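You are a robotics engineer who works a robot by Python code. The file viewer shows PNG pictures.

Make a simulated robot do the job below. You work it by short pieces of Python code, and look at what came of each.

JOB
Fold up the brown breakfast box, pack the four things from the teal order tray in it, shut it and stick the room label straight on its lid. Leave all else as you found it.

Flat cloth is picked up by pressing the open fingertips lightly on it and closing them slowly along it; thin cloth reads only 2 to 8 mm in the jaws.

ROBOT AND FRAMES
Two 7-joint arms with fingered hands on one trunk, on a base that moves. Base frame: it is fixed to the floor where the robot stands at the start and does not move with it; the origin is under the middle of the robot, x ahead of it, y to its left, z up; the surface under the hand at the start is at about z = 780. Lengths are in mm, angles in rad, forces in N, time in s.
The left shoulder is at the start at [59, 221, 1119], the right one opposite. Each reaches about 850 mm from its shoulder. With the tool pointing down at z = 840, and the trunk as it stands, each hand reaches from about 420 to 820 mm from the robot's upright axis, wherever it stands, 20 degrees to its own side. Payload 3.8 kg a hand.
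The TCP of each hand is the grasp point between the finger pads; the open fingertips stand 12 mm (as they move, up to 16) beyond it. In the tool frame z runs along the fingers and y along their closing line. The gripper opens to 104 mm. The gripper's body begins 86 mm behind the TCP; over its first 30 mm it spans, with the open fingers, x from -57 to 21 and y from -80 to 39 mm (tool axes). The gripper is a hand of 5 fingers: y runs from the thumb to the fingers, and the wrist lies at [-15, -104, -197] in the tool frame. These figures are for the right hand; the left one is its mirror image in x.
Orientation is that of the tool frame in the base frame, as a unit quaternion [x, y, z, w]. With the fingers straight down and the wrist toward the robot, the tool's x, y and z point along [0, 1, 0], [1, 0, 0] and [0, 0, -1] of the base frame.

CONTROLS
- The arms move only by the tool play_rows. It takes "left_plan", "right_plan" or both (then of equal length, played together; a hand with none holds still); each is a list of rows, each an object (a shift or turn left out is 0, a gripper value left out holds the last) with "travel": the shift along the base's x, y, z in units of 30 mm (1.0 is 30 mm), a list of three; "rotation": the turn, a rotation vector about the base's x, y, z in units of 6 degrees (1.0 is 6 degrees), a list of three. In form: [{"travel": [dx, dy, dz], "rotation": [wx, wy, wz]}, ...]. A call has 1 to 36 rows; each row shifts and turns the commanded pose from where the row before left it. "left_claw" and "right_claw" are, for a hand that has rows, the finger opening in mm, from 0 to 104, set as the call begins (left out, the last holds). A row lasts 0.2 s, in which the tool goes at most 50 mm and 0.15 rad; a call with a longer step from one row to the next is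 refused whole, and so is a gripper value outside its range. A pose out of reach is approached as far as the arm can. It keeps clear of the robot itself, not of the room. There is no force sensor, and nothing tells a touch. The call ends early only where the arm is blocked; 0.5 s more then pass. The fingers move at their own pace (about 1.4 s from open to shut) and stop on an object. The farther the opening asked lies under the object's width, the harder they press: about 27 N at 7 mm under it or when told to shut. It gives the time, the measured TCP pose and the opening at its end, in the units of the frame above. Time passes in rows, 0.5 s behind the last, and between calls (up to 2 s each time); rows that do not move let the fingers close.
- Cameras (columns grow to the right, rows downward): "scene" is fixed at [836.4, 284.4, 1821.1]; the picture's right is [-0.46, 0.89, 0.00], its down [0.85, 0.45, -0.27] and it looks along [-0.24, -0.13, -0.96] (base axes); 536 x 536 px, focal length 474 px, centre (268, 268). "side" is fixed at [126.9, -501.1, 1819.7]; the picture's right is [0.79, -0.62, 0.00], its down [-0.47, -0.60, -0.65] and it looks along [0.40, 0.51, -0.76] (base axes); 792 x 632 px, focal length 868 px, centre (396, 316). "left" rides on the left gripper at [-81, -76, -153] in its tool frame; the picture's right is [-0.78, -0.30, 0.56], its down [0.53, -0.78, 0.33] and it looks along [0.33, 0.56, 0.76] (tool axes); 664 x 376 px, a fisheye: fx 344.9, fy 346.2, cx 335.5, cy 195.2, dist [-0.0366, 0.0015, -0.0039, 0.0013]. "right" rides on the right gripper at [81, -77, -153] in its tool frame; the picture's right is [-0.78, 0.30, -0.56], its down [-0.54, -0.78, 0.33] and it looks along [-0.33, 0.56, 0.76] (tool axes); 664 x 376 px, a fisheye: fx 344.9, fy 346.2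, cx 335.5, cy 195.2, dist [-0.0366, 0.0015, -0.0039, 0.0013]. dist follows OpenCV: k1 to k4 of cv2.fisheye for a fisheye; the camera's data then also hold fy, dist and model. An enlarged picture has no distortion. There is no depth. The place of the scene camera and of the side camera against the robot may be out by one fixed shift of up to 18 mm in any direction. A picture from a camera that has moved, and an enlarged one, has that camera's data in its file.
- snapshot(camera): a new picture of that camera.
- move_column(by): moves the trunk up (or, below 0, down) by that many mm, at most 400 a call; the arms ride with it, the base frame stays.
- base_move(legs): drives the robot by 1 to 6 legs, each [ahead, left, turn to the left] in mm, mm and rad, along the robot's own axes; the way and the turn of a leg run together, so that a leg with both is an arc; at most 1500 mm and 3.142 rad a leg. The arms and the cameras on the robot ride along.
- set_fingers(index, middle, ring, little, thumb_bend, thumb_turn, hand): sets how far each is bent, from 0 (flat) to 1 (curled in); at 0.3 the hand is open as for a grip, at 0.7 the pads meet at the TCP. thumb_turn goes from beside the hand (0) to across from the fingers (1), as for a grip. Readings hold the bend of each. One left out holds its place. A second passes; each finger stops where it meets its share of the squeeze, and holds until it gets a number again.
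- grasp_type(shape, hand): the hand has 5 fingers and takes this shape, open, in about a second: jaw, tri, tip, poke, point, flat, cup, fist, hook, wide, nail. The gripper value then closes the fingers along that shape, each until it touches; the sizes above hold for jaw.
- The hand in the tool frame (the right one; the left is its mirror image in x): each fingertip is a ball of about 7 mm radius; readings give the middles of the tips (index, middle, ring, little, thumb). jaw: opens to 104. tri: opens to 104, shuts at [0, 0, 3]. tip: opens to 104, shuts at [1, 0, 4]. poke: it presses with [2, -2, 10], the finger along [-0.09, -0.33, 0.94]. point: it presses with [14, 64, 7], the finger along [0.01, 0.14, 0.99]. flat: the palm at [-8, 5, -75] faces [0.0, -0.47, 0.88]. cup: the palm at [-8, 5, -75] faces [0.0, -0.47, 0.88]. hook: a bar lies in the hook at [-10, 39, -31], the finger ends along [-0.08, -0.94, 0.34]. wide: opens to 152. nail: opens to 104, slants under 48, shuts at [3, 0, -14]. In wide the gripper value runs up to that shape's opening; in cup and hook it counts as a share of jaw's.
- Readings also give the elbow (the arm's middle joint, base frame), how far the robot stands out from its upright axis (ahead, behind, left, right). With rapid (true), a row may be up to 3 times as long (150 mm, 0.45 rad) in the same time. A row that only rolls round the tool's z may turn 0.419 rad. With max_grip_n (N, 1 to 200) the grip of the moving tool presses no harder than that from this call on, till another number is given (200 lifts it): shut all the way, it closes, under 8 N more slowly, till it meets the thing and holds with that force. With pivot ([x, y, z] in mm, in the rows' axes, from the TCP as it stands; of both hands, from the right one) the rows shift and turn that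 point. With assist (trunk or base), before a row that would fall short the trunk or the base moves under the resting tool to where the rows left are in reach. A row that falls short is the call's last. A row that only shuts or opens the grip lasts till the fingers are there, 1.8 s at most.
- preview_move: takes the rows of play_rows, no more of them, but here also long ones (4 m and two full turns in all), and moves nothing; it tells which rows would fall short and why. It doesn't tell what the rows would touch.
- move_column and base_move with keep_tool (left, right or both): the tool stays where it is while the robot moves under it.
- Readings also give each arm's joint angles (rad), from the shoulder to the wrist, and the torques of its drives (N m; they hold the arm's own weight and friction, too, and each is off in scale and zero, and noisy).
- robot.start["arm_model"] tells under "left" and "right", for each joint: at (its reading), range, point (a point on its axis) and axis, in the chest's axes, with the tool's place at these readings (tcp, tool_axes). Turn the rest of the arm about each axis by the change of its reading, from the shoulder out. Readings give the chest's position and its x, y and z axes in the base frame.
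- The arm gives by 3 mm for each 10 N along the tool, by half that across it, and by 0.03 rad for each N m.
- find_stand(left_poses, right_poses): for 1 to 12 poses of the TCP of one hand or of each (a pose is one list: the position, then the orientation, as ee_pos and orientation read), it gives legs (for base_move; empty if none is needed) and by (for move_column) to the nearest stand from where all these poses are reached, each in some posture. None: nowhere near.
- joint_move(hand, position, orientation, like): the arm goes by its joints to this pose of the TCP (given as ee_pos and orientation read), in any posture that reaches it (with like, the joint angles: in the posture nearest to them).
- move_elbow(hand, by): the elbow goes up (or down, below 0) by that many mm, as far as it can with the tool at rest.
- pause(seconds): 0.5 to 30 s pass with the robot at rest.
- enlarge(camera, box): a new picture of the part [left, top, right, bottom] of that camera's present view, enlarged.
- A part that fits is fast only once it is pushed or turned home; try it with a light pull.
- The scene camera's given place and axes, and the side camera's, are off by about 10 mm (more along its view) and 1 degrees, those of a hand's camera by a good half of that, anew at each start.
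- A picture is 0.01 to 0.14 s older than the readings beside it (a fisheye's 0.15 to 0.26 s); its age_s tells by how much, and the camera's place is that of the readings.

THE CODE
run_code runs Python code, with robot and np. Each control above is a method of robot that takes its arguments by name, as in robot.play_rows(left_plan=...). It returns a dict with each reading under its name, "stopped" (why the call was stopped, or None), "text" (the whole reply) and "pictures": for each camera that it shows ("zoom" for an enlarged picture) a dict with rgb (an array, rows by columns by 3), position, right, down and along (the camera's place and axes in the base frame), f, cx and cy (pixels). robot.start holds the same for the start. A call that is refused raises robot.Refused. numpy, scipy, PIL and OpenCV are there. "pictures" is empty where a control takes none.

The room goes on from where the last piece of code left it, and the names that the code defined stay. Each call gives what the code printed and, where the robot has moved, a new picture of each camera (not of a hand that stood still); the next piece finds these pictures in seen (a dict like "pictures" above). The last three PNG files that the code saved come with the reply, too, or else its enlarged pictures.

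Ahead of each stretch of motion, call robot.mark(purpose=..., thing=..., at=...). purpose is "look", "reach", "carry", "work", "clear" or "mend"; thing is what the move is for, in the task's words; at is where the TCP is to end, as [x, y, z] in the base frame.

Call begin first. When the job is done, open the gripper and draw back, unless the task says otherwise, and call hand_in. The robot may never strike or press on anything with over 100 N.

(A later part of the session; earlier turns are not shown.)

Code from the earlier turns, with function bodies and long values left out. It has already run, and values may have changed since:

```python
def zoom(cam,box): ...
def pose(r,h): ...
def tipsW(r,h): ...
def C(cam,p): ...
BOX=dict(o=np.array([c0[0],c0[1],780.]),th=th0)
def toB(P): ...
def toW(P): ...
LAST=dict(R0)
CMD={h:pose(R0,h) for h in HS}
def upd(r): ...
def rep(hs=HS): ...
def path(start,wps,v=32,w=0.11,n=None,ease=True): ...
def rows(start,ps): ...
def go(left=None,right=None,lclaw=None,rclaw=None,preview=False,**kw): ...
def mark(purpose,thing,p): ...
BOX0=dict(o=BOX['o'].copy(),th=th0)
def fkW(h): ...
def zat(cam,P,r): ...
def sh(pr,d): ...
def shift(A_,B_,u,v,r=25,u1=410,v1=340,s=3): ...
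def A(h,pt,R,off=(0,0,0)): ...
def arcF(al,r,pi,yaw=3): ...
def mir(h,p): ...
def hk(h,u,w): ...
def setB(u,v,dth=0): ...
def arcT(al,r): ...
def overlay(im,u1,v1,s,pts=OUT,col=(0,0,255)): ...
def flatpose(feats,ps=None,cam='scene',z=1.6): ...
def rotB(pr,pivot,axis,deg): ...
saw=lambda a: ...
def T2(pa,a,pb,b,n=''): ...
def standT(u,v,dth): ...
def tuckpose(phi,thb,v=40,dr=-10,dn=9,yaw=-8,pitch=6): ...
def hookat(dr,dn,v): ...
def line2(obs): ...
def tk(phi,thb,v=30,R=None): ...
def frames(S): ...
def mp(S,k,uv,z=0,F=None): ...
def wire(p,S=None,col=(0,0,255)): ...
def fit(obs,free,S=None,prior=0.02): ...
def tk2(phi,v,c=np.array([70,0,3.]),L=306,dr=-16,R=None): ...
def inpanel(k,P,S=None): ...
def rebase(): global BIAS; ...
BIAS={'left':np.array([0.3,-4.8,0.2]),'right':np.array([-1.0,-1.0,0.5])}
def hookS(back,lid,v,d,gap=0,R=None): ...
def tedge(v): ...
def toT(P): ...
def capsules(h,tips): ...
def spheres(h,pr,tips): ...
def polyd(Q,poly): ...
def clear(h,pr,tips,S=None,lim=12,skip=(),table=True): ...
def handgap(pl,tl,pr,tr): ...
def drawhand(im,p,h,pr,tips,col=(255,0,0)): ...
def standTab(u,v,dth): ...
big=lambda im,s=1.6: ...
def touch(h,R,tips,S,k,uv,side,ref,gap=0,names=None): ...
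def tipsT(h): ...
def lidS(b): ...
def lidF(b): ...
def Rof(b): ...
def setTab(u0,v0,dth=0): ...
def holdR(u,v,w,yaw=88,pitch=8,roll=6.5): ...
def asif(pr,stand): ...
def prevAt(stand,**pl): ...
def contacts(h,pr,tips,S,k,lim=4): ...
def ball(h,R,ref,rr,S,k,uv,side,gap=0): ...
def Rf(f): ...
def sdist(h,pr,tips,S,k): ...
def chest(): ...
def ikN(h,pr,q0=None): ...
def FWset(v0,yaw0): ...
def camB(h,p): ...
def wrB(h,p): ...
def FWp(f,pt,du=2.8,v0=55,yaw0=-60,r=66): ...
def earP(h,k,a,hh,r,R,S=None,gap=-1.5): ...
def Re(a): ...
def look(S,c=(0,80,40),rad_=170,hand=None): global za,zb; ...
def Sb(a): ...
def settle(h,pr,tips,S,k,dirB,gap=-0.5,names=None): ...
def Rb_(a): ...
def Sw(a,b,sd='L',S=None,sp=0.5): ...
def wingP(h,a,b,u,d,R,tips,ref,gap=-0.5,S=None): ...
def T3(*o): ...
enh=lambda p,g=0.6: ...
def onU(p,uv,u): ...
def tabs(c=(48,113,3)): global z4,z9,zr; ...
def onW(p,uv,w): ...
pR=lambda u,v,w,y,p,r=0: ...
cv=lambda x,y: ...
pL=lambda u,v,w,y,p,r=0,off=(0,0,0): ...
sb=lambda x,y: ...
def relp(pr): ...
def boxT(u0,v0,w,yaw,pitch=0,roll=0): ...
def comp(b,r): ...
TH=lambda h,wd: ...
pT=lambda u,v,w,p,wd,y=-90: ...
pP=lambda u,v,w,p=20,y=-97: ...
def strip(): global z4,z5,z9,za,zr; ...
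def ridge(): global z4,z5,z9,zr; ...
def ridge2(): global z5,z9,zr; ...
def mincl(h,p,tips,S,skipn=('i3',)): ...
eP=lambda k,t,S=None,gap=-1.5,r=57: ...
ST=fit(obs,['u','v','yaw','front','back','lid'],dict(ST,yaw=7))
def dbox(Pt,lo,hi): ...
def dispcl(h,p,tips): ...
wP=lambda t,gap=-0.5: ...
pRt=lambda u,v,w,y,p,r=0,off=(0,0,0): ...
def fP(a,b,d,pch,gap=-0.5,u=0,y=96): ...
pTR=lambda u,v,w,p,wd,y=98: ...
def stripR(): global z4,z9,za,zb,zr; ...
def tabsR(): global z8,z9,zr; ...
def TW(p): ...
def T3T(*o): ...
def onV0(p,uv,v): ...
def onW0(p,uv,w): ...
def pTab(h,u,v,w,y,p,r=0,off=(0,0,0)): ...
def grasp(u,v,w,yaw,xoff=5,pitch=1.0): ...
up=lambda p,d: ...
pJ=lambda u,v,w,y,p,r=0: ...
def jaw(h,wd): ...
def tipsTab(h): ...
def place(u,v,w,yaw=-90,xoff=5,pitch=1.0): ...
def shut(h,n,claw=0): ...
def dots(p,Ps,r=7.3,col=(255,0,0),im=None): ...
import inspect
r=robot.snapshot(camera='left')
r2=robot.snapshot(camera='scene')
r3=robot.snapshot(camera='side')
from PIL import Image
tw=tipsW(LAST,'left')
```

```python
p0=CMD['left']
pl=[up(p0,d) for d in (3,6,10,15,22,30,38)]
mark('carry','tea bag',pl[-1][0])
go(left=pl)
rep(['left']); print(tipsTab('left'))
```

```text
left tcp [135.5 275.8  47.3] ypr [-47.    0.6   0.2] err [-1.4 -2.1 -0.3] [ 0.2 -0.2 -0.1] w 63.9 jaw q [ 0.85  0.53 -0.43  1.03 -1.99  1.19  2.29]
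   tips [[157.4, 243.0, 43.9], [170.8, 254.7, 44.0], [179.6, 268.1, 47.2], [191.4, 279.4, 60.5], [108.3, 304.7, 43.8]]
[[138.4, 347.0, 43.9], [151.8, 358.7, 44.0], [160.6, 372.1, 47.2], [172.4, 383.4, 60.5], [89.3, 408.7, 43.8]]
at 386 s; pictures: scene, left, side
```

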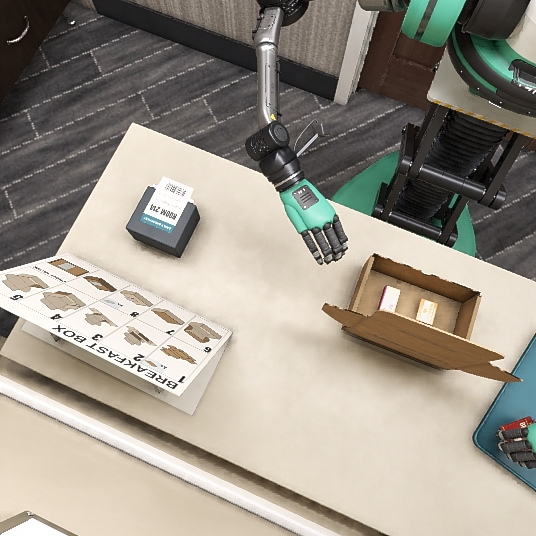

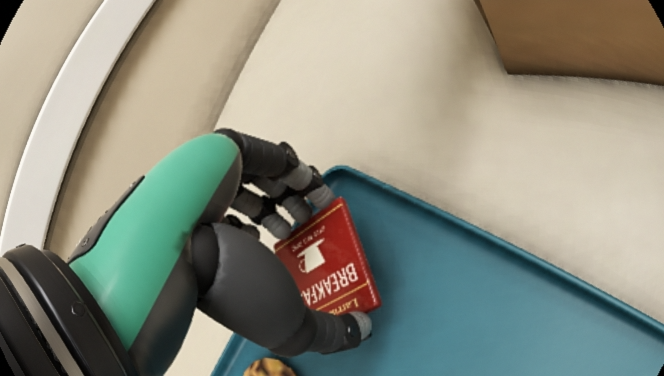

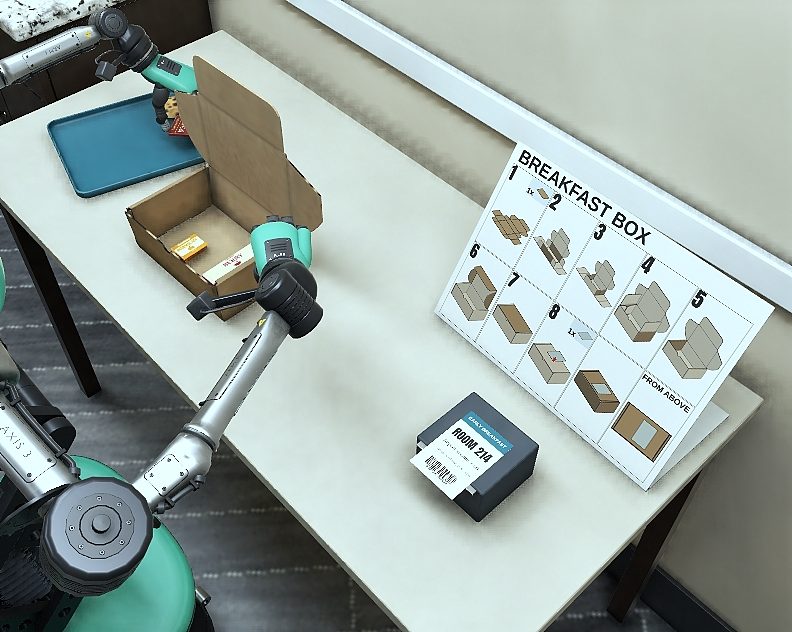

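```python
pc=C('left',robot.snapshot(camera='left')['pictures']['left'])
p,R=pose(LAST,'left')
cs=[onW(pc,uv,41.5) for uv in [(343,197),(381,305),(274,244)]]
print(cs,[np.linalg.norm(cs[0]-c) for c in cs[1:]])
cen=(cs[1]+cs[2])/2
print('centre in tool',(toW(cen)-p)@R, [((toW(c)-p)@R).round(1) for c in cs])
tl=tipsT(LAST,'left') if 'LAST' in inspect.signature(tipsT).parameters or len(inspect.signature(tipsT).parameters)==2 else None
print(tl)
wp=[pTab('left',70,395,92,-58,1.0,0),pTab('left',-2,300,122,-78,1.0,0),place(24,90,122,-88,16),place(28,42,100,-88,16),place(30,37,50,-88,16),place(30,37,10,-88,16)]
pl=path(CMD['left'],wp,v=30)
for i,q in enumerate(pl): print(i,toB(q[0]).round(0),clear('left',q,tl,lim=14))
r=robot.preview_move(left_plan=rows(CMD['left'],pl)); print(r['text'][:400])
```

```text
[array([143.4, 242. ,  41.5]), array([ 98.1, 292.9,  41.5]), array([185.4, 281.3,  41.5])] [np.float64(68.13882887164996), np.float64(57.51947496283324)]
centre in tool [12.28 -4.06  5.81] [array([-17.3,  30. ,   6. ]), array([-15.7, -38.1,   5.3]), array([40.2, 30. ,  6.3])]
None
Traceback (most recent call last):
  File "code221", line 11, in <module>
    for i,q in enumerate(pl): print(i,toB(q[0]).round(0),clear('left',q,tl,lim=14))
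                                                         ~~~~~^^^^^^^^^^^^^^^^^^^^
  File "code67", line 29, in clear
    P,R_,N=spheres(h,pr,tips); F=frames(S or ST); out={}
           ~~~~~~~^^^^^^^^^^^
  File "code67", line 20, in spheres
    for a,b,r,n in capsules(h,tips):
                   ~~~~~~~~^^^^^^^^
  File "code67", line 7, in capsules
    d=T[i]-MCP[i]; L=np.hypot(d[1],d[2]); l=LK[i]; fs=np.linspace(0,1.9,96)
      ~^^^
IndexError: index 3 is out of bounds for axis 0 with size 3
at 386 s; pictures: none, as the robot has not moved
```

```python
tl=(tipsW(LAST,'left')-p)@R
print(tl.round(1))
wp=[pTab('left',70,395,92,-58,1.0,0),pTab('left',-2,300,122,-78,1.0,0),place(22,90,122,-88,12),place(26,44,100,-88,12),place(28,40,50,-88,12),place(28,40,10,-88,12)]
pl=path(CMD['left'],wp,v=30)
for i,q in enumerate(pl): print(i,toB(q[0]).round(0),clear('left',q,tl,lim=14))
r=robot.preview_move(left_plan=rows(CMD['left'],pl)); print(r['text'][:400])
```

```text
[[ -6.4  38.9   3.8]
 [ 11.4  39.5   3.8]
 [ 27.   35.7   0.6]
 [ 43.4  35.6 -12.6]
 [ -0.2 -39.7   3.1]]
0 [134. 279.  50.] {}
1 [126. 283.  59.] {}
2 [114. 288.  72.] {}
3 [ 97. 290.  87.] {}
4 [ 79. 289.  98.] {}
5 [ 58. 274. 107.] {}
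6 [ 39. 250. 114.] {'dustL:m1': 14}
7 [ 23. 221. 119.] {'dustL:l2': 8, 'dustL:r1': 8, 'dustL:l3': 9, 'dustL:r2': 9, 'dustL:l1': 9}
8 [ 17. 194. 122.] {'dustL:l1': 4, 'dustL:l2': 5, 'dustL:l3': 7, 'dustL:palm': 7}
9 [ 15. 168. 124.] {'dustL:palm': 3, 'dustL:l1': 7, 'dustL:l2': 8, 'dustL:l3': 10}
10 [ 13. 140. 125.] {'dustL:palm': 4, 'dustL:l1': 9, 'lid:l1': 10, 'lid:l2': 11, 'dustL:l2': 11, 'lid:l3': 13, 'dustL:l3': 13}
11 [ 11. 112. 126.] {'lid:palm': 6, 'dustL:palm': 6, 'lid:l1': 11, 'dustL:l1': 13, 'tuck:palm': 14}
12 [ 10.  85. 126.] {'lid:palm': 8, 'lid:l1': 13, 'tuck:palm': 14}
13 [ 12.  55. 115.] {'lid:palm': 6, 'lid:l1': 11}
14 [14. 43. 98.] {'lid:palm': 4, 'lid:l1': 9, 'lid:l2': 13}
15 [16. 40. 70.] {'lid:palm': 3, 'lid:l1': 8, 'lid:l2': 12}
16 [16. 40. 45.] {'lid:palm': 3, 'dustL:wrist': 7, 'lid:l1': 8, 'back:l2': 12, 'lid:l2': 12, 'back:l1': 13, 'back:l3': 13}
17 [16. 40. 28.] {'dustL:wrist': 2, 'lid:palm': 3, 'lid:l1': 9, 'back:l1': 10, 'back:l2': 11, 'back:l3': 12, 'lid:l2': 14}
18 [16. 40. 17.] {'dustL:wrist': 2, 'bot:t3': 4, 'lid:palm': 4, 'bot:i3': 5, 'bot:m3': 5, 'table:t3': 6, 'table:i3': 7, 'table:m3': 7, 'bot:r3': 9, 'lid:l1': 9, 'back:l1': 10, 'back:l2': 10, 'table:r3': 10, 'back:l3': 11, 'back:palm': 13}
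19 [16. 40. 14.] {'bot:t3': 1, 'bot:i3': 2, 'bot:m3': 2, 'dustL:wrist': 2, 'table:t3': 2, 'lid:palm': 4, 'table:i3': 4, 'table:m3': 4, 'bot:r3': 5, 'table:r3': 7, 'back:l1': 9, 'lid:l1': 9, 'back:l2': 10, 'back:l3': 11, 'back:palm': 11}
every row is in reach
left fingertips at the last pose, as now bent (base frame): [[568.0, 466.0, 791.0], [585.0, 466.0, 791.0], [600.0, 472.0, 795.0], [616.0, 474.0, 808.0], [565.0, 545.0, 790.0]]
at 386 s; pictures: scene, side
```

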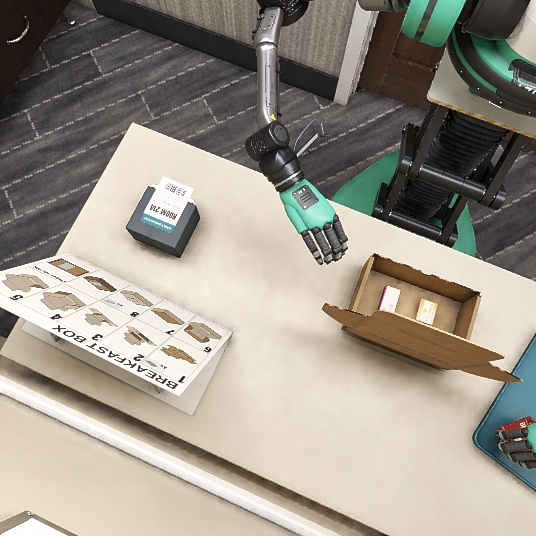

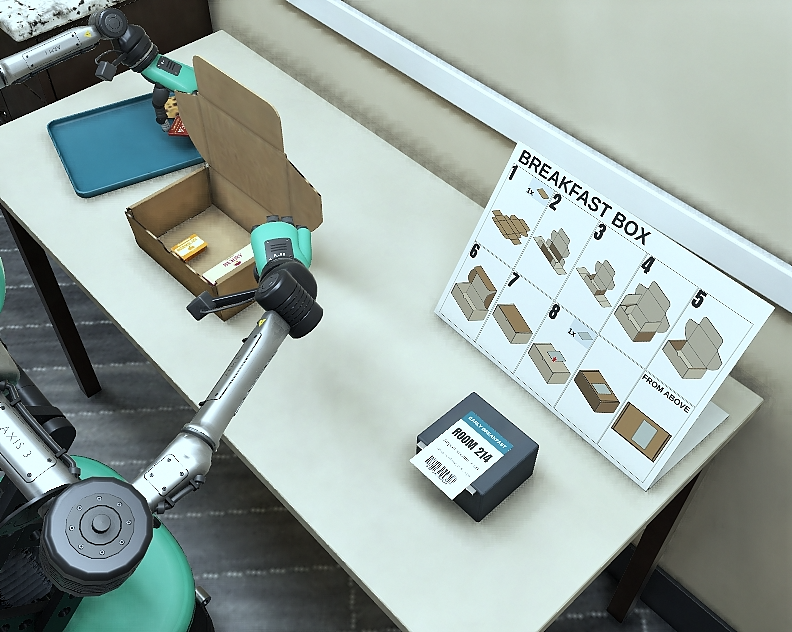

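```python
wp=[pTab('left',62,398,92,-58,1.0,0),pTab('left',-20,305,122,-79,1.0,0),place(6,110,124,-88,12),place(18,46,108,-88,12),place(28,40,50,-88,12)]
pl=path(CMD['left'],wp,v=30)
for i,q in enumerate(pl): print(i,toB(q[0]).round(0),clear('left',q,tl,lim=12))
r=robot.preview_move(left_plan=rows(CMD['left'],pl)); print(r['text'][:40])
if 'every row' in r['text']:
    mark('carry','tea bag',pl[-1][0]); go(left=pl); rep(['left'])
```

```text
0 [134. 280.  50.] {}
1 [125. 285.  58.] {}
2 [111. 290.  71.] {}
3 [ 92. 293.  85.] {}
4 [ 72. 293.  96.] {}
5 [ 50. 281. 105.] {}
6 [ 28. 259. 112.] {}
7 [  9. 232. 117.] {}
8 [ -0. 206. 121.] {}
9 [ -2. 180. 124.] {}
10 [ -4. 152. 126.] {}
11 [ -5. 124. 128.] {}
12 [ -5.  95. 127.] {}
13 [ -0.  63. 121.] {}
14 [  6.  45. 111.] {'lid:palm': 12}
15 [11. 42. 93.] {'lid:palm': 7}
16 [14. 40. 73.] {'lid:palm': 5, 'lid:l1': 10}
17 [15. 40. 59.] {'lid:palm': 3, 'lid:l1': 9}
18 [16. 40. 54.] {'lid:palm': 3, 'lid:l1': 8, 'dustL:wrist': 11, 'lid:l2': 12}
every row is in reach
left fingertips at
left tcp [14.9 39.9 53.7] ypr [-88.1   1.2   0.1] err [-1.1  0.2 -0.3] [-0.1 -0.1 -0.1] w 0.0 jaw q [ 0.78  0.36 -0.68  1.41 -1.93  1.38  2.18]
   tips [[9.2, 32.7, 49.9], [25.8, 34.0, 49.4], [42.6, 28.1, 54.5], [58.2, 34.6, 65.7], [14.4, 47.2, 51.1]]
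at 390 s; pictures: scene, left, side
```

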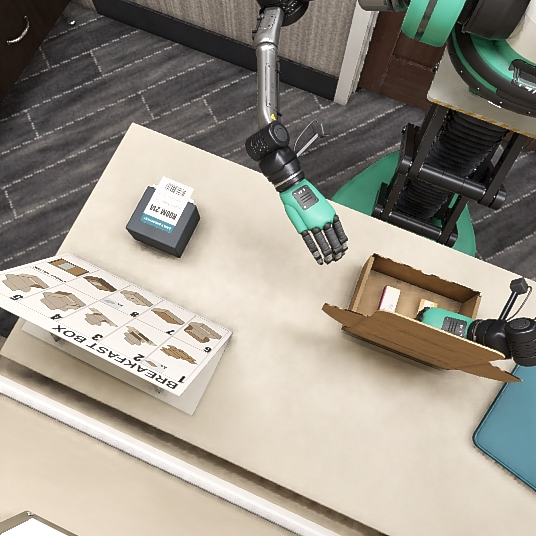

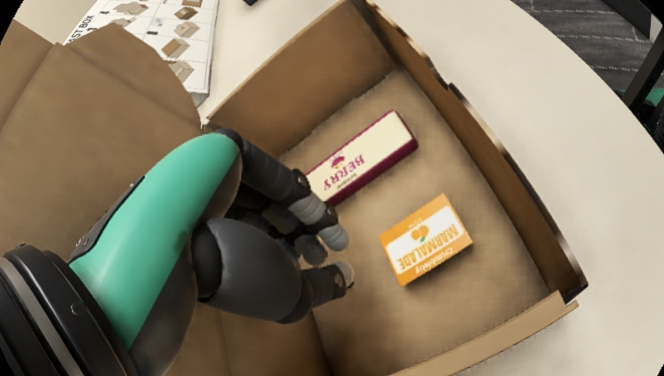

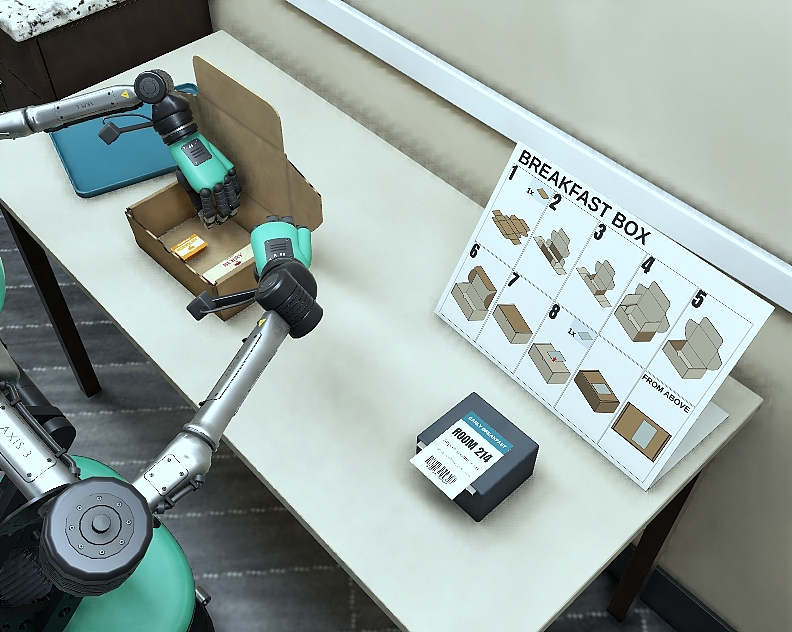

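```python
a=zoom('scene',[420,300,536,536]); b=zoom('side',[30,50,260,235]); c=zoom('right',[0,0,664,376])
```

```text
at 390 s; pictures: 923_zoom.png, 924_zoom.png, 925_zoom.png
```

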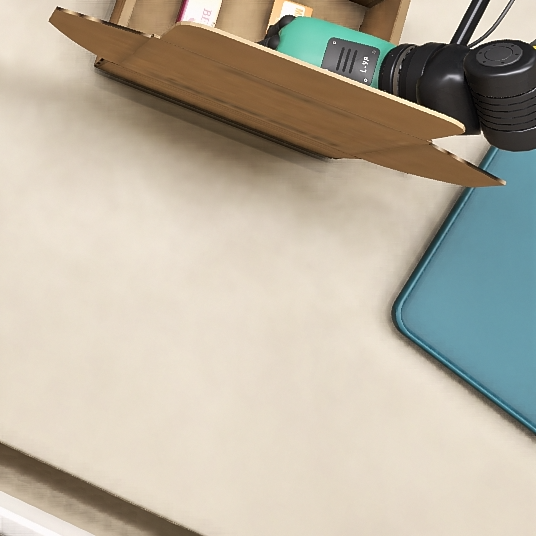

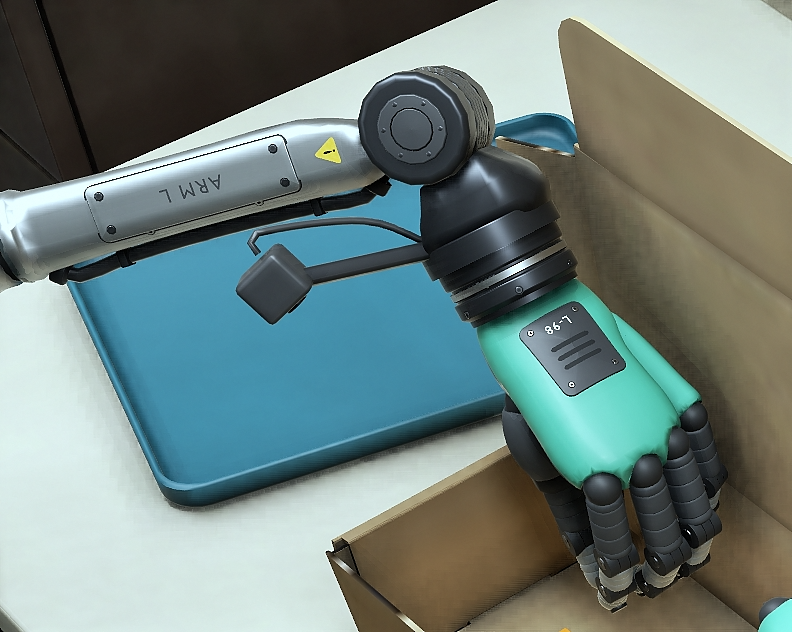

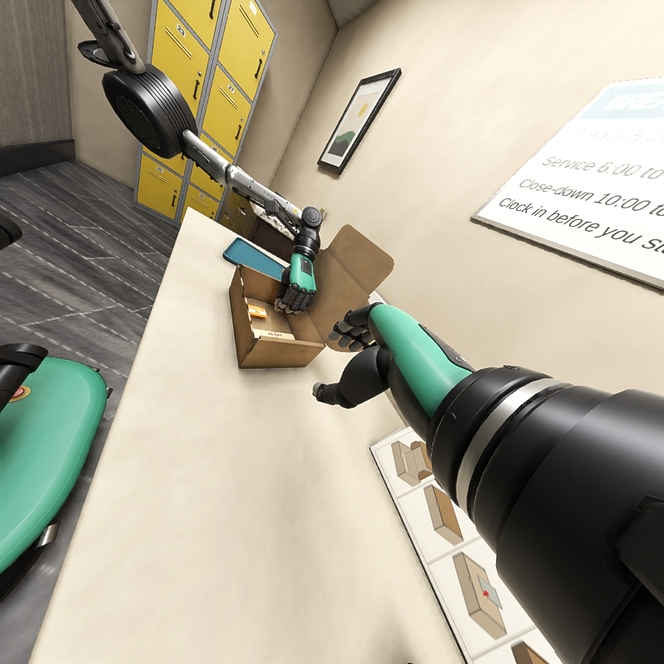

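```python
a=zoom('left',[180,120,440,376]); b=zat('right',TW((60,350,20)),220); c=zoom('scene',[470,320,536,420])
```

```text
at 390 s; pictures: 926_zoom.png, 928_zoom.png, 929_zoom.png
```

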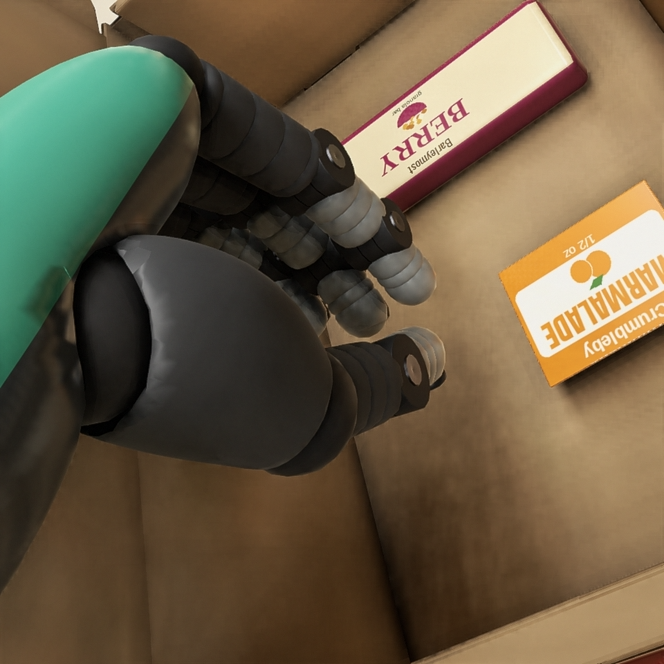

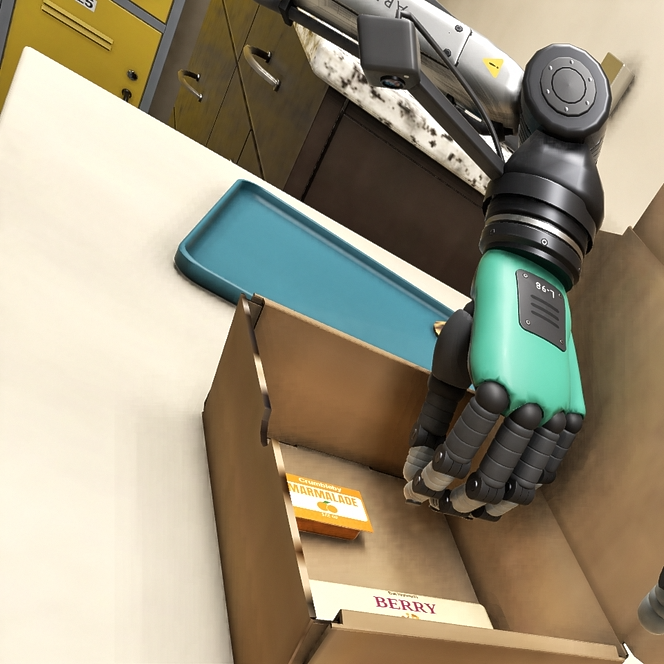

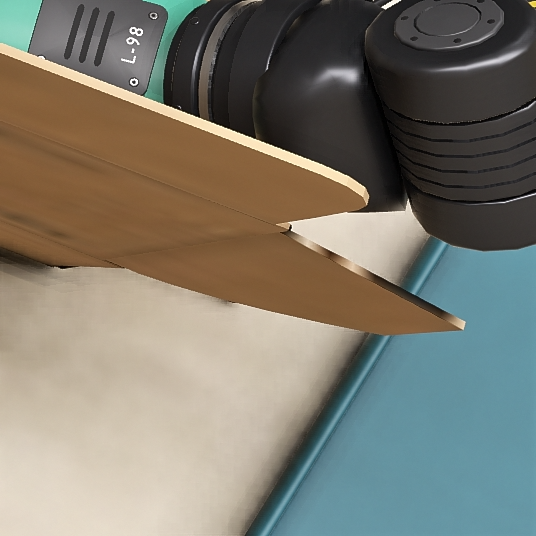

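```python
a=C('left',zoom('left',[340,300,500,376]))
print(a['rgb'].shape)
```

```text
(664, 664, 3)
at 390 s; pictures: 930_zoom.png
```

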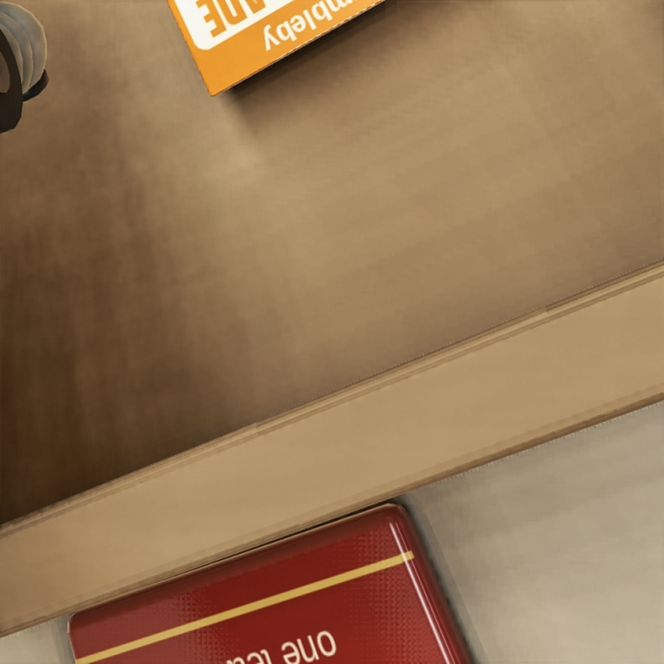

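```python
print([onW(a,uv,6.5) for uv in [(400,505),(70,618)]])
b=C('left',zoom('left',[250,356,600,376]))
```

```text
[array([ -7.3, 123.6,   6.5]), array([ 52.2, 124.8,   6.5])]
at 390 s; pictures: 931_zoom.png
```

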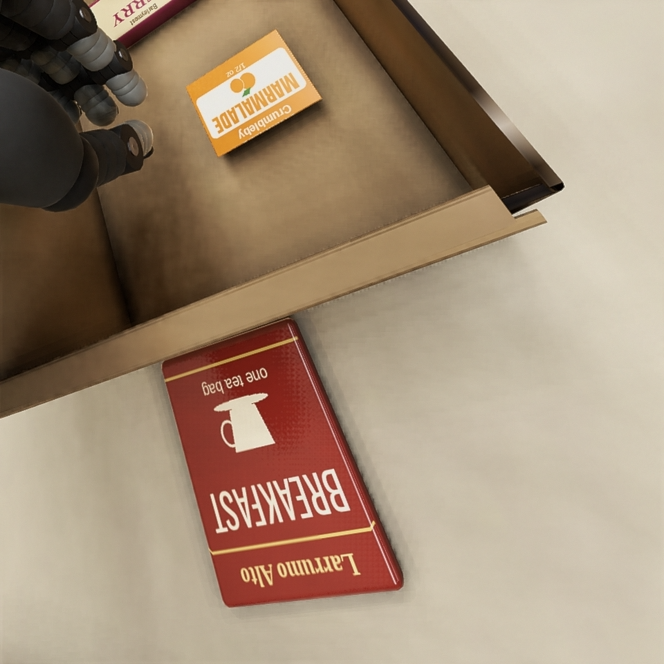

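```python
cs=[onW(b,uv,6.0) for uv in [(292,317),(162,362),(226,607),(402,588)]]
print(cs); print([round(float(np.linalg.norm(cs[i]-cs[(i+1)%4])),1) for i in range(4)])
print('ridge outer',[onW(b,uv,84) for uv in [(0,417),(300,314),(547,222)]])
print('marm',[onW(b,uv,15) for uv in [(275,30),(186,86),(220,155),(322,98)]])
Image.fromarray(wire(b)).save('/tmp/w.png')
```

```text
[array([ -7.2, 123.2,   6. ]), array([ 52.5, 124.6,   6. ]), array([ 51.2, 192.3,   6. ]), array([ -7.4, 191.1,   6. ])]
[59.7, 67.7, 58.6, 67.9]
ridge outer [array([ 62.5, 123.7,  84. ]), array([-34.5, 121.7,  84. ]), array([-85.4, 119.6,  84. ])]
marm [array([-52.9,  21.2,  15. ]), array([-4. , 23.9, 15. ]), array([-7.2, 60.8, 15. ]), array([-55.9,  57.9,  15. ])]
at 390 s; pictures: w.png
```

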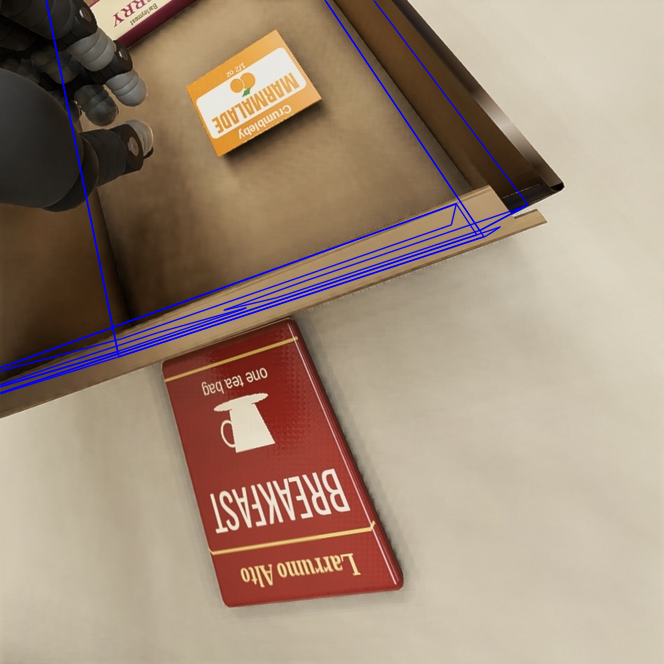

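```python
print(BIAS, BOX0)
for wd in (104,80,68,60):
    cp=capsules('left',jaw('left',wd))
    print(wd,[(n,round(float(np.degrees(np.arctan2((b-a)[1],(b-a)[2]))),1)) for a,b,r,n in cp if n in('i3','m3','t3')], jaw('left',wd).round(1).tolist())
J=jaw('left',104); I0=J[0]
bagT=toT(toW(np.mean(cs,0))); print('bag table',bagT)
pA=pTab('left',bagT[0]+8,bagT[1]-8,60,-52,0,0,I0)
pB=pTab('left',bagT[0]+8,bagT[1]-8,13,-52,0,0,I0)
pC=pTab('left',-110,bagT[1]-8,13,-56,0,0,I0)
pD=pTab('left',-199,bagT[1]-8,13,-85,0,0,I0)
pE=pTab('left',-226,bagT[1],6,-90,0,0)
for q in (pA,pB,pC,pD,pE): print(toB(q[0]).round(0),clear('left',q,J,lim=15),ikN('left',q))
pl=path(CMD['left'],[pL(4,50,105,-88,1),pL(-12,140,120,-76,1),up(pA,25),pA,pB,pC,pD,pE],v=60,w=0.2)
r=robot.preview_move(left_plan=rows(CMD['left'],pl)); print(r['text'][:500]); print(LAST['stands out'], robot.start['arm_model']['left'] if False else '')
```

```text
{'left': array([0., 0., 0.]), 'right': array([0., 0., 0.])} {'o': array([584.2, 362.6, 780. ]), 'th': np.float64(0.07449023648119393)}
104 [('i3', 18.7), ('m3', -17.9), ('t3', -10.2)] [[-6.0, 59.0, 3.0], [11.0, 59.0, 4.0], [28.0, 60.0, 0.0], [43.0, 57.0, -19.0], [0.0, -60.0, 2.0]]
80 [('i3', -10.4), ('m3', -32.1), ('t3', 5.9)] [[-6.0, 47.0, 3.8], [11.0, 47.0, 4.4], [27.8, 48.0, 0.2], [42.8, 46.2, -15.3], [0.0, -48.0, 2.2]]
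68 [('i3', -17.2), ('m3', -37.6), ('t3', 12.0)] [[-6.0, 41.0, 4.1], [11.0, 41.0, 4.5], [27.7, 42.0, 0.3], [42.7, 40.7, -13.9], [0.0, -42.0, 2.3]]
60 [('i3', -21.2), ('m3', -40.9), ('t3', 15.7)] [[-6.0, 37.0, 4.2], [11.0, 37.0, 4.5], [27.6, 38.0, 0.3], [42.6, 37.1, -13.1], [0.0, -38.0, 2.4]]
bag table [  3.27 261.8    6.  ]
[ -1. 200.  63.] {} (array([ 0.41,  0.72, -0.36,  1.81, -2.05,  1.23,  2.65]), np.float64(0.0), np.float64(0.0), array([-357.,  408.,  204.]))
[ -1. 200.  16.] {'table:m3': 5, 'table:t3': 6, 'table:i3': 6, 'table:r3': 9} (array([ 0.37,  0.68, -0.39,  1.72, -2.08,  1.14,  2.58]), np.float64(0.0), np.float64(0.0), array([-364.,  400.,  193.]))
[-119.  202.   16.] {'table:m3': 5, 'table:t3': 6, 'table:i3': 6, 'table:r3': 9} (array([-0.11,  0.81, -0.15,  2.12, -2.07,  1.1 ,  2.58]), np.float64(0.0), np.float64(0.0), array([-465.,  432.,  205.]))
[-179.  209.   16.] {'table:m3': 5, 'table:t3': 6, 'table:i3': 6, 'table:r3': 9} (array([-0.04,  1.18, -0.35,  2.13, -1.61,  1.  ,  2.1 ]), np.float64(0.0), np.float64(0.0), array([-442.,  490.,  288.]))
[-207.  158.    6.] {'table:m3': -5, 'table:r3': -1, 'table:t3': 4, 'table:i3': 10, 'table:m2': 10, 'table:r2': 13} (array([ 0.02,  1.07, -0.49,  2.2 , -1.78,  1.04,  2.18]), np.float64(0.0), np.float64(0.0), array([-438.,  474.,  258.]))
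every row is in reach
left fingertips at the last pose, as now bent (base frame): [[333.0, 599.0, 783.0], [350.0, 601.0, 783.0], [366.0, 595.0, 787.0], [382.0, 602.0, 799.0], [338.0, 614.0, 784.0]]
[568.0, 368.0, 383.0, 564.0]
at 390 s; pictures: scene, side
```

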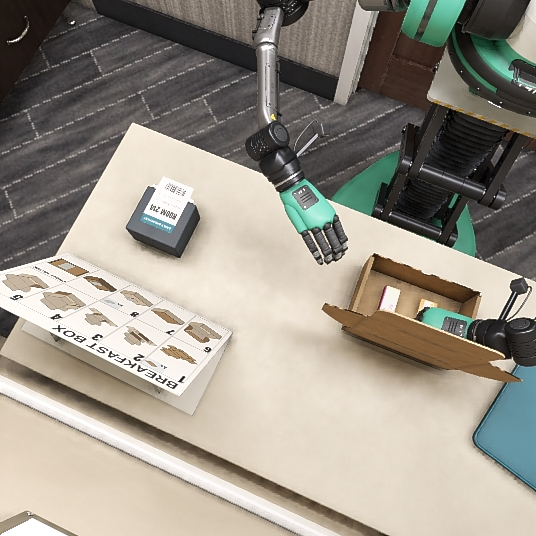

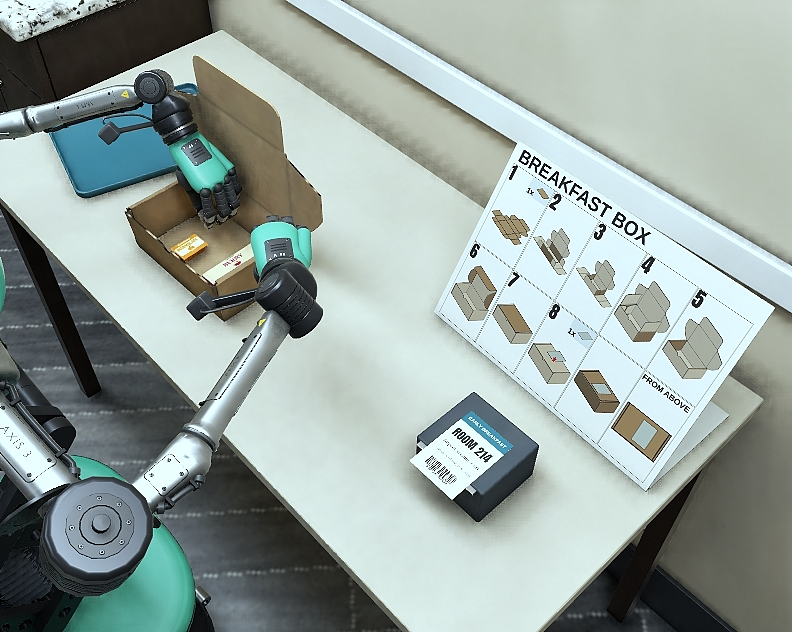

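```python
pA=pTab('left',bagT[0]+8,bagT[1]-6,48,-56,0,0,I0)
pl=path(CMD['left'],[pL(2,48,108,-88,1),pL(-8,130,118,-78,1),pL(-6,196,100,-62,0),pA],v=36)
for i,q in enumerate(pl): print(i,toB(q[0]).round(0),clear('left',q,jaw('left',min(104,15*(i+1))),lim=12))
r=robot.preview_move(left_plan=rows(CMD['left'],pl)); print(r['text'][:30])
```

```text
0 [14. 40. 63.] {'lid:palm': 5, 'lid:l1': 10}
1 [ 8. 42. 89.] {'lid:palm': 10}
2 [  1.  49. 109.] {}
3 [ -4.  77. 115.] {}
4 [ -8. 115. 118.] {}
5 [ -8. 145. 117.] {}
6 [ -7. 172. 112.] {}
7 [ -6. 192. 104.] {}
8 [ -4. 201.  85.] {}
9 [  1. 204.  60.] {}
10 [  2. 204.  51.] {}
every row is in reach
left fin
at 390 s; pictures: scene, side
```

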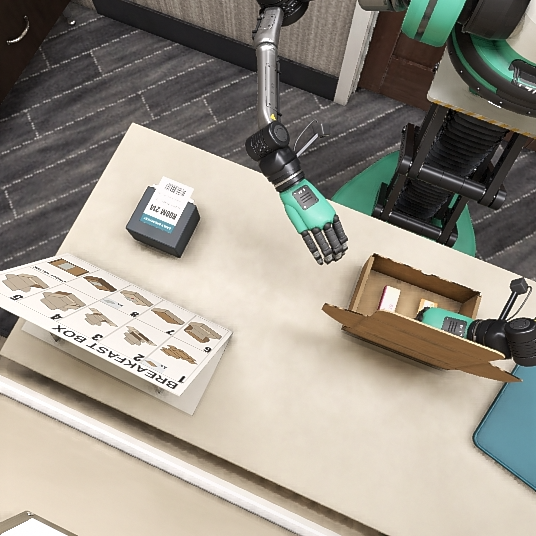

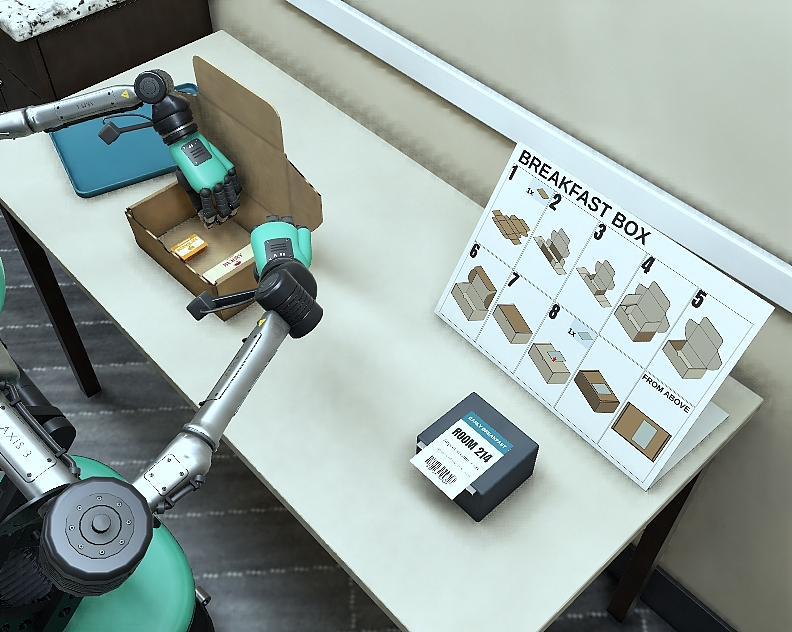

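```python
mark('mend','tea bag',pl[-1][0])
go(left=pl,lclaw=104,max_grip_n=200)
upd(robot.grasp_type(shape='tip',hand='left'))
rep(['left']); print(tipsTab('left'))
p,R=pose(LAST,'left'); TIP=((tipsW(LAST,'left')-p)@R); print(TIP.round(1))
```

```text
left tcp [ -1.  204.8  51.3] ypr [-56.    0.1   0.1] err [-3.2  0.8  0.3] [-0.1 -0.1  0. ] w 97.0 tip q [ 0.42  0.73 -0.38  1.75 -1.99  1.22  2.54]
   tips [[31.0, 157.4, 48.4], [4.7, 212.2, 93.9], [15.8, 224.2, 104.2], [24.5, 234.7, 107.6], [-34.1, 253.6, 48.4]]
[[12.0, 261.4, 48.4], [-14.3, 316.2, 93.9], [-3.2, 328.2, 104.2], [5.5, 338.7, 107.6], [-53.1, 357.6, 48.4]]
[[ -0.   57.2   3. ]
 [  8.9  -2.8 -42.6]
 [ 24.8  -6.5 -52.9]
 [ 37.9 -10.4 -56.3]
 [ -0.2 -59.    2.7]]
at 394 s; pictures: scene, left, side
```

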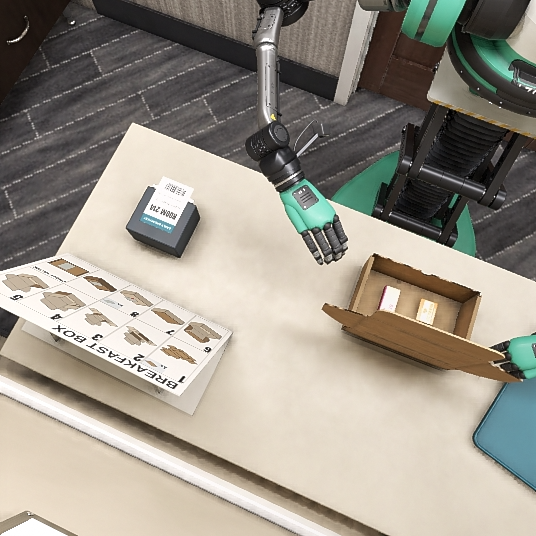

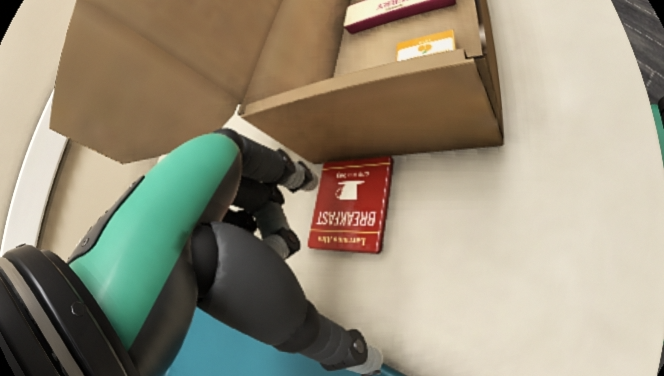

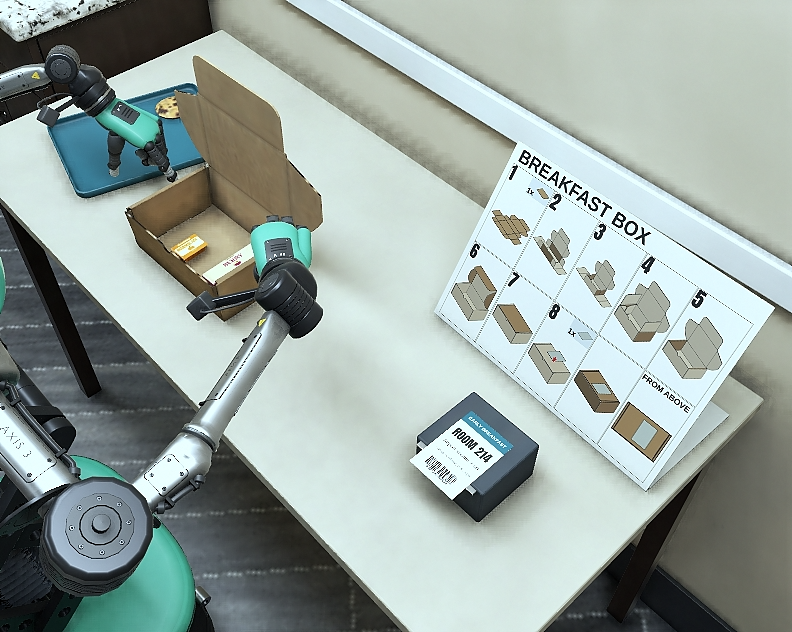

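```python
z1=C('left',zoom('left',[280,130,440,290]))
z2=C('left',zoom('left',[150,250,560,376]))
z3=C('left',zoom('left',[480,0,664,376]))
```

```text
at 394 s; pictures: 939_zoom.png, 940_zoom.png, 941_zoom.png
```

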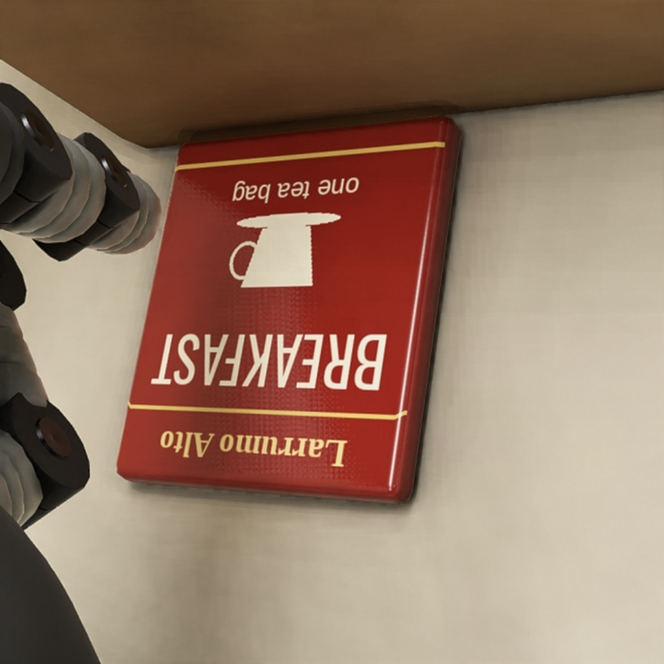

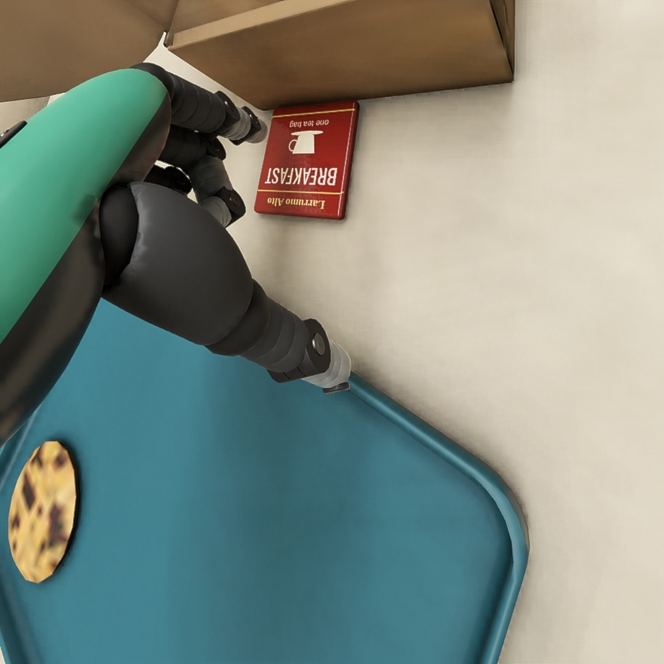

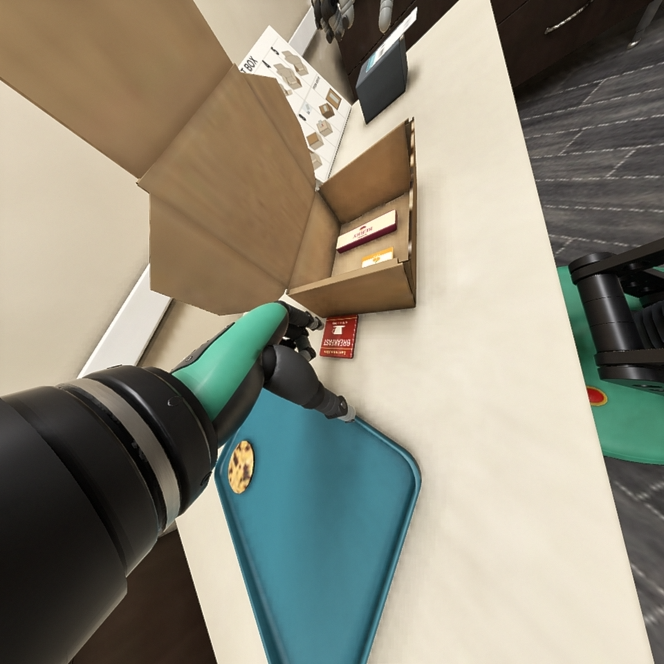

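```python
print('bag',[onW0(z1,uv,6) for uv in [(448,117),(180,143),(116,472),(394,492)]])
print('tray rim',[onW0(z2,uv,17) for uv in [(352,371),(475,455),(520,510),(528,560),(500,660)]])
print('table edge',[onW0(z3,uv,0) for uv in [(522,130),(570,330),(603,455),(640,600)]])
print('cookie',[onW0(z2,uv,11) for uv in [(58,440),(78,490),(65,560),(35,583),(8,530),(25,465)]])
print('wall foot',[onW0(z2,uv,1) for uv in [(262,109),(513,81)]])
```

```text
bag [array([-23.3, 228.8,   6. ]), array([ 37. , 229.7,   6. ]), array([ 34.8, 297.8,   6. ]), array([-24.5, 296.3,   6. ])]
tray rim [array([-48.7, 364. ,  17. ]), array([-98.9, 376.9,  17. ]), array([-113.2,  387.2,   17. ]), array([-115.8,  399.3,   17. ]), array([-109.1,  427.3,   17. ])]
table edge [array([-216.9,  -22.6,    0. ]), array([-214.9,  255.5,    0. ]), array([-215.4,  342.2,    0. ]), array([-215.4,  408.2,    0. ])]
cookie [array([154. , 463.2,  11. ]), array([119. , 477.2,  11. ]), array([112.8, 509. ,  11. ]), array([134., 530.,  11.]), array([178.3, 523.7,  11. ]), array([182.6, 488.4,  11. ])]
wall foot [array([ 51.6, 226.3,   1. ]), array([-102.9,  222.5,    1. ])]
at 394 s; pictures: none, as the robot has not moved
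```

```python
I0=np.array([0,57.2,3.])
P=lambda u,v,w,y,p=-2: pTab('left',u,v,w,y,p,0,I0)
pl=path(CMD['left'],[P(12,255,22,-54),P(12,255,10.6,-54)],v=12)
pl2=path(pl[-1],[P(-50,260,10.6,-54),P(-110,262,10.6,-60),P(-199,262,10.6,-84)],v=22,w=0.09)
pl=pl+[pl[-1]]+pl2
r=robot.preview_move(left_plan=rows(CMD['left'],pl)); print(len(pl),r['text'][:30])
if 'every row' in r['text']:
    mark('mend','tea bag',pl[-1][0]); go(left=pl); rep(['left']); print(tipsTab('left'))
```

```text
20 every row is in reach
left fin
left tcp [-186.8  213.1   15.2] ypr [-84.1  -1.5   0.4] err [-0.8 -1.7 -0.4] [-0.5 -0.5 -0.1] w 98.8 tip q [-0.18  1.1  -0.19  2.17 -1.7   1.08  2.12]
   tips [[-180.0, 155.4, 12.2], [-177.2, 215.6, 62.6], [-162.3, 221.0, 69.7], [-151.7, 223.6, 76.5], [-193.1, 271.8, 14.0]]
[[-199.0, 259.4, 12.2], [-196.2, 319.6, 62.6], [-181.3, 325.0, 69.7], [-170.7, 327.6, 76.5], [-212.1, 375.8, 14.0]]
at 399 s; pictures: scene, left, side
```

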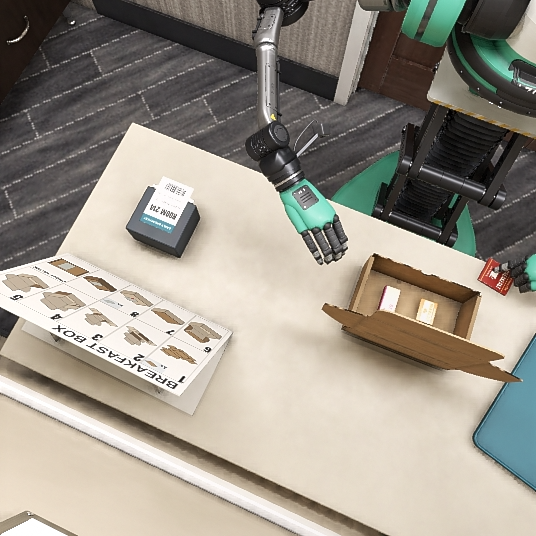

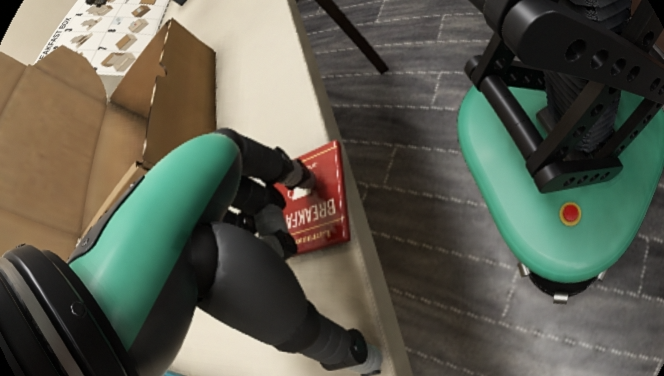

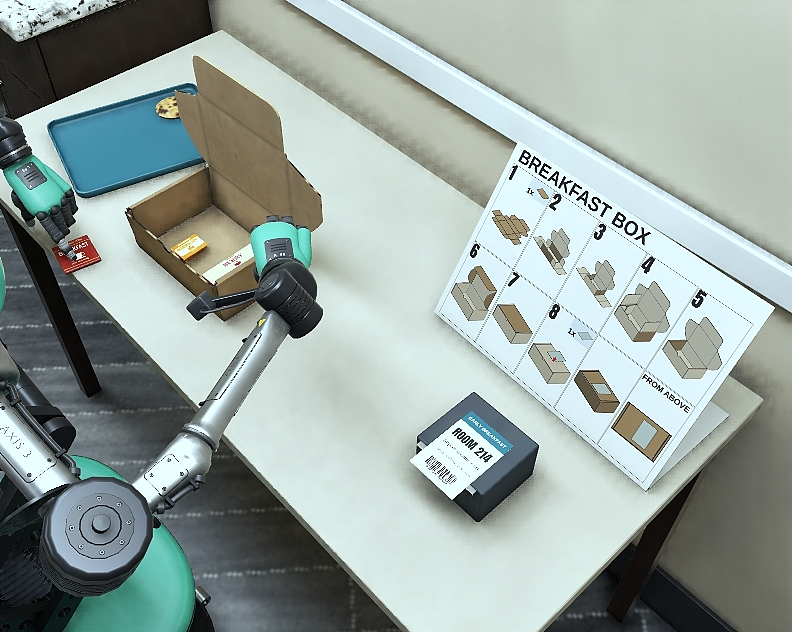

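```python
z1=C('left',zoom('left',[240,110,410,280]))
z2=zat('side',TW((-200,265,5)),70)
```

```text
at 399 s; pictures: 945_zoom.png, 946_zoom.png
```

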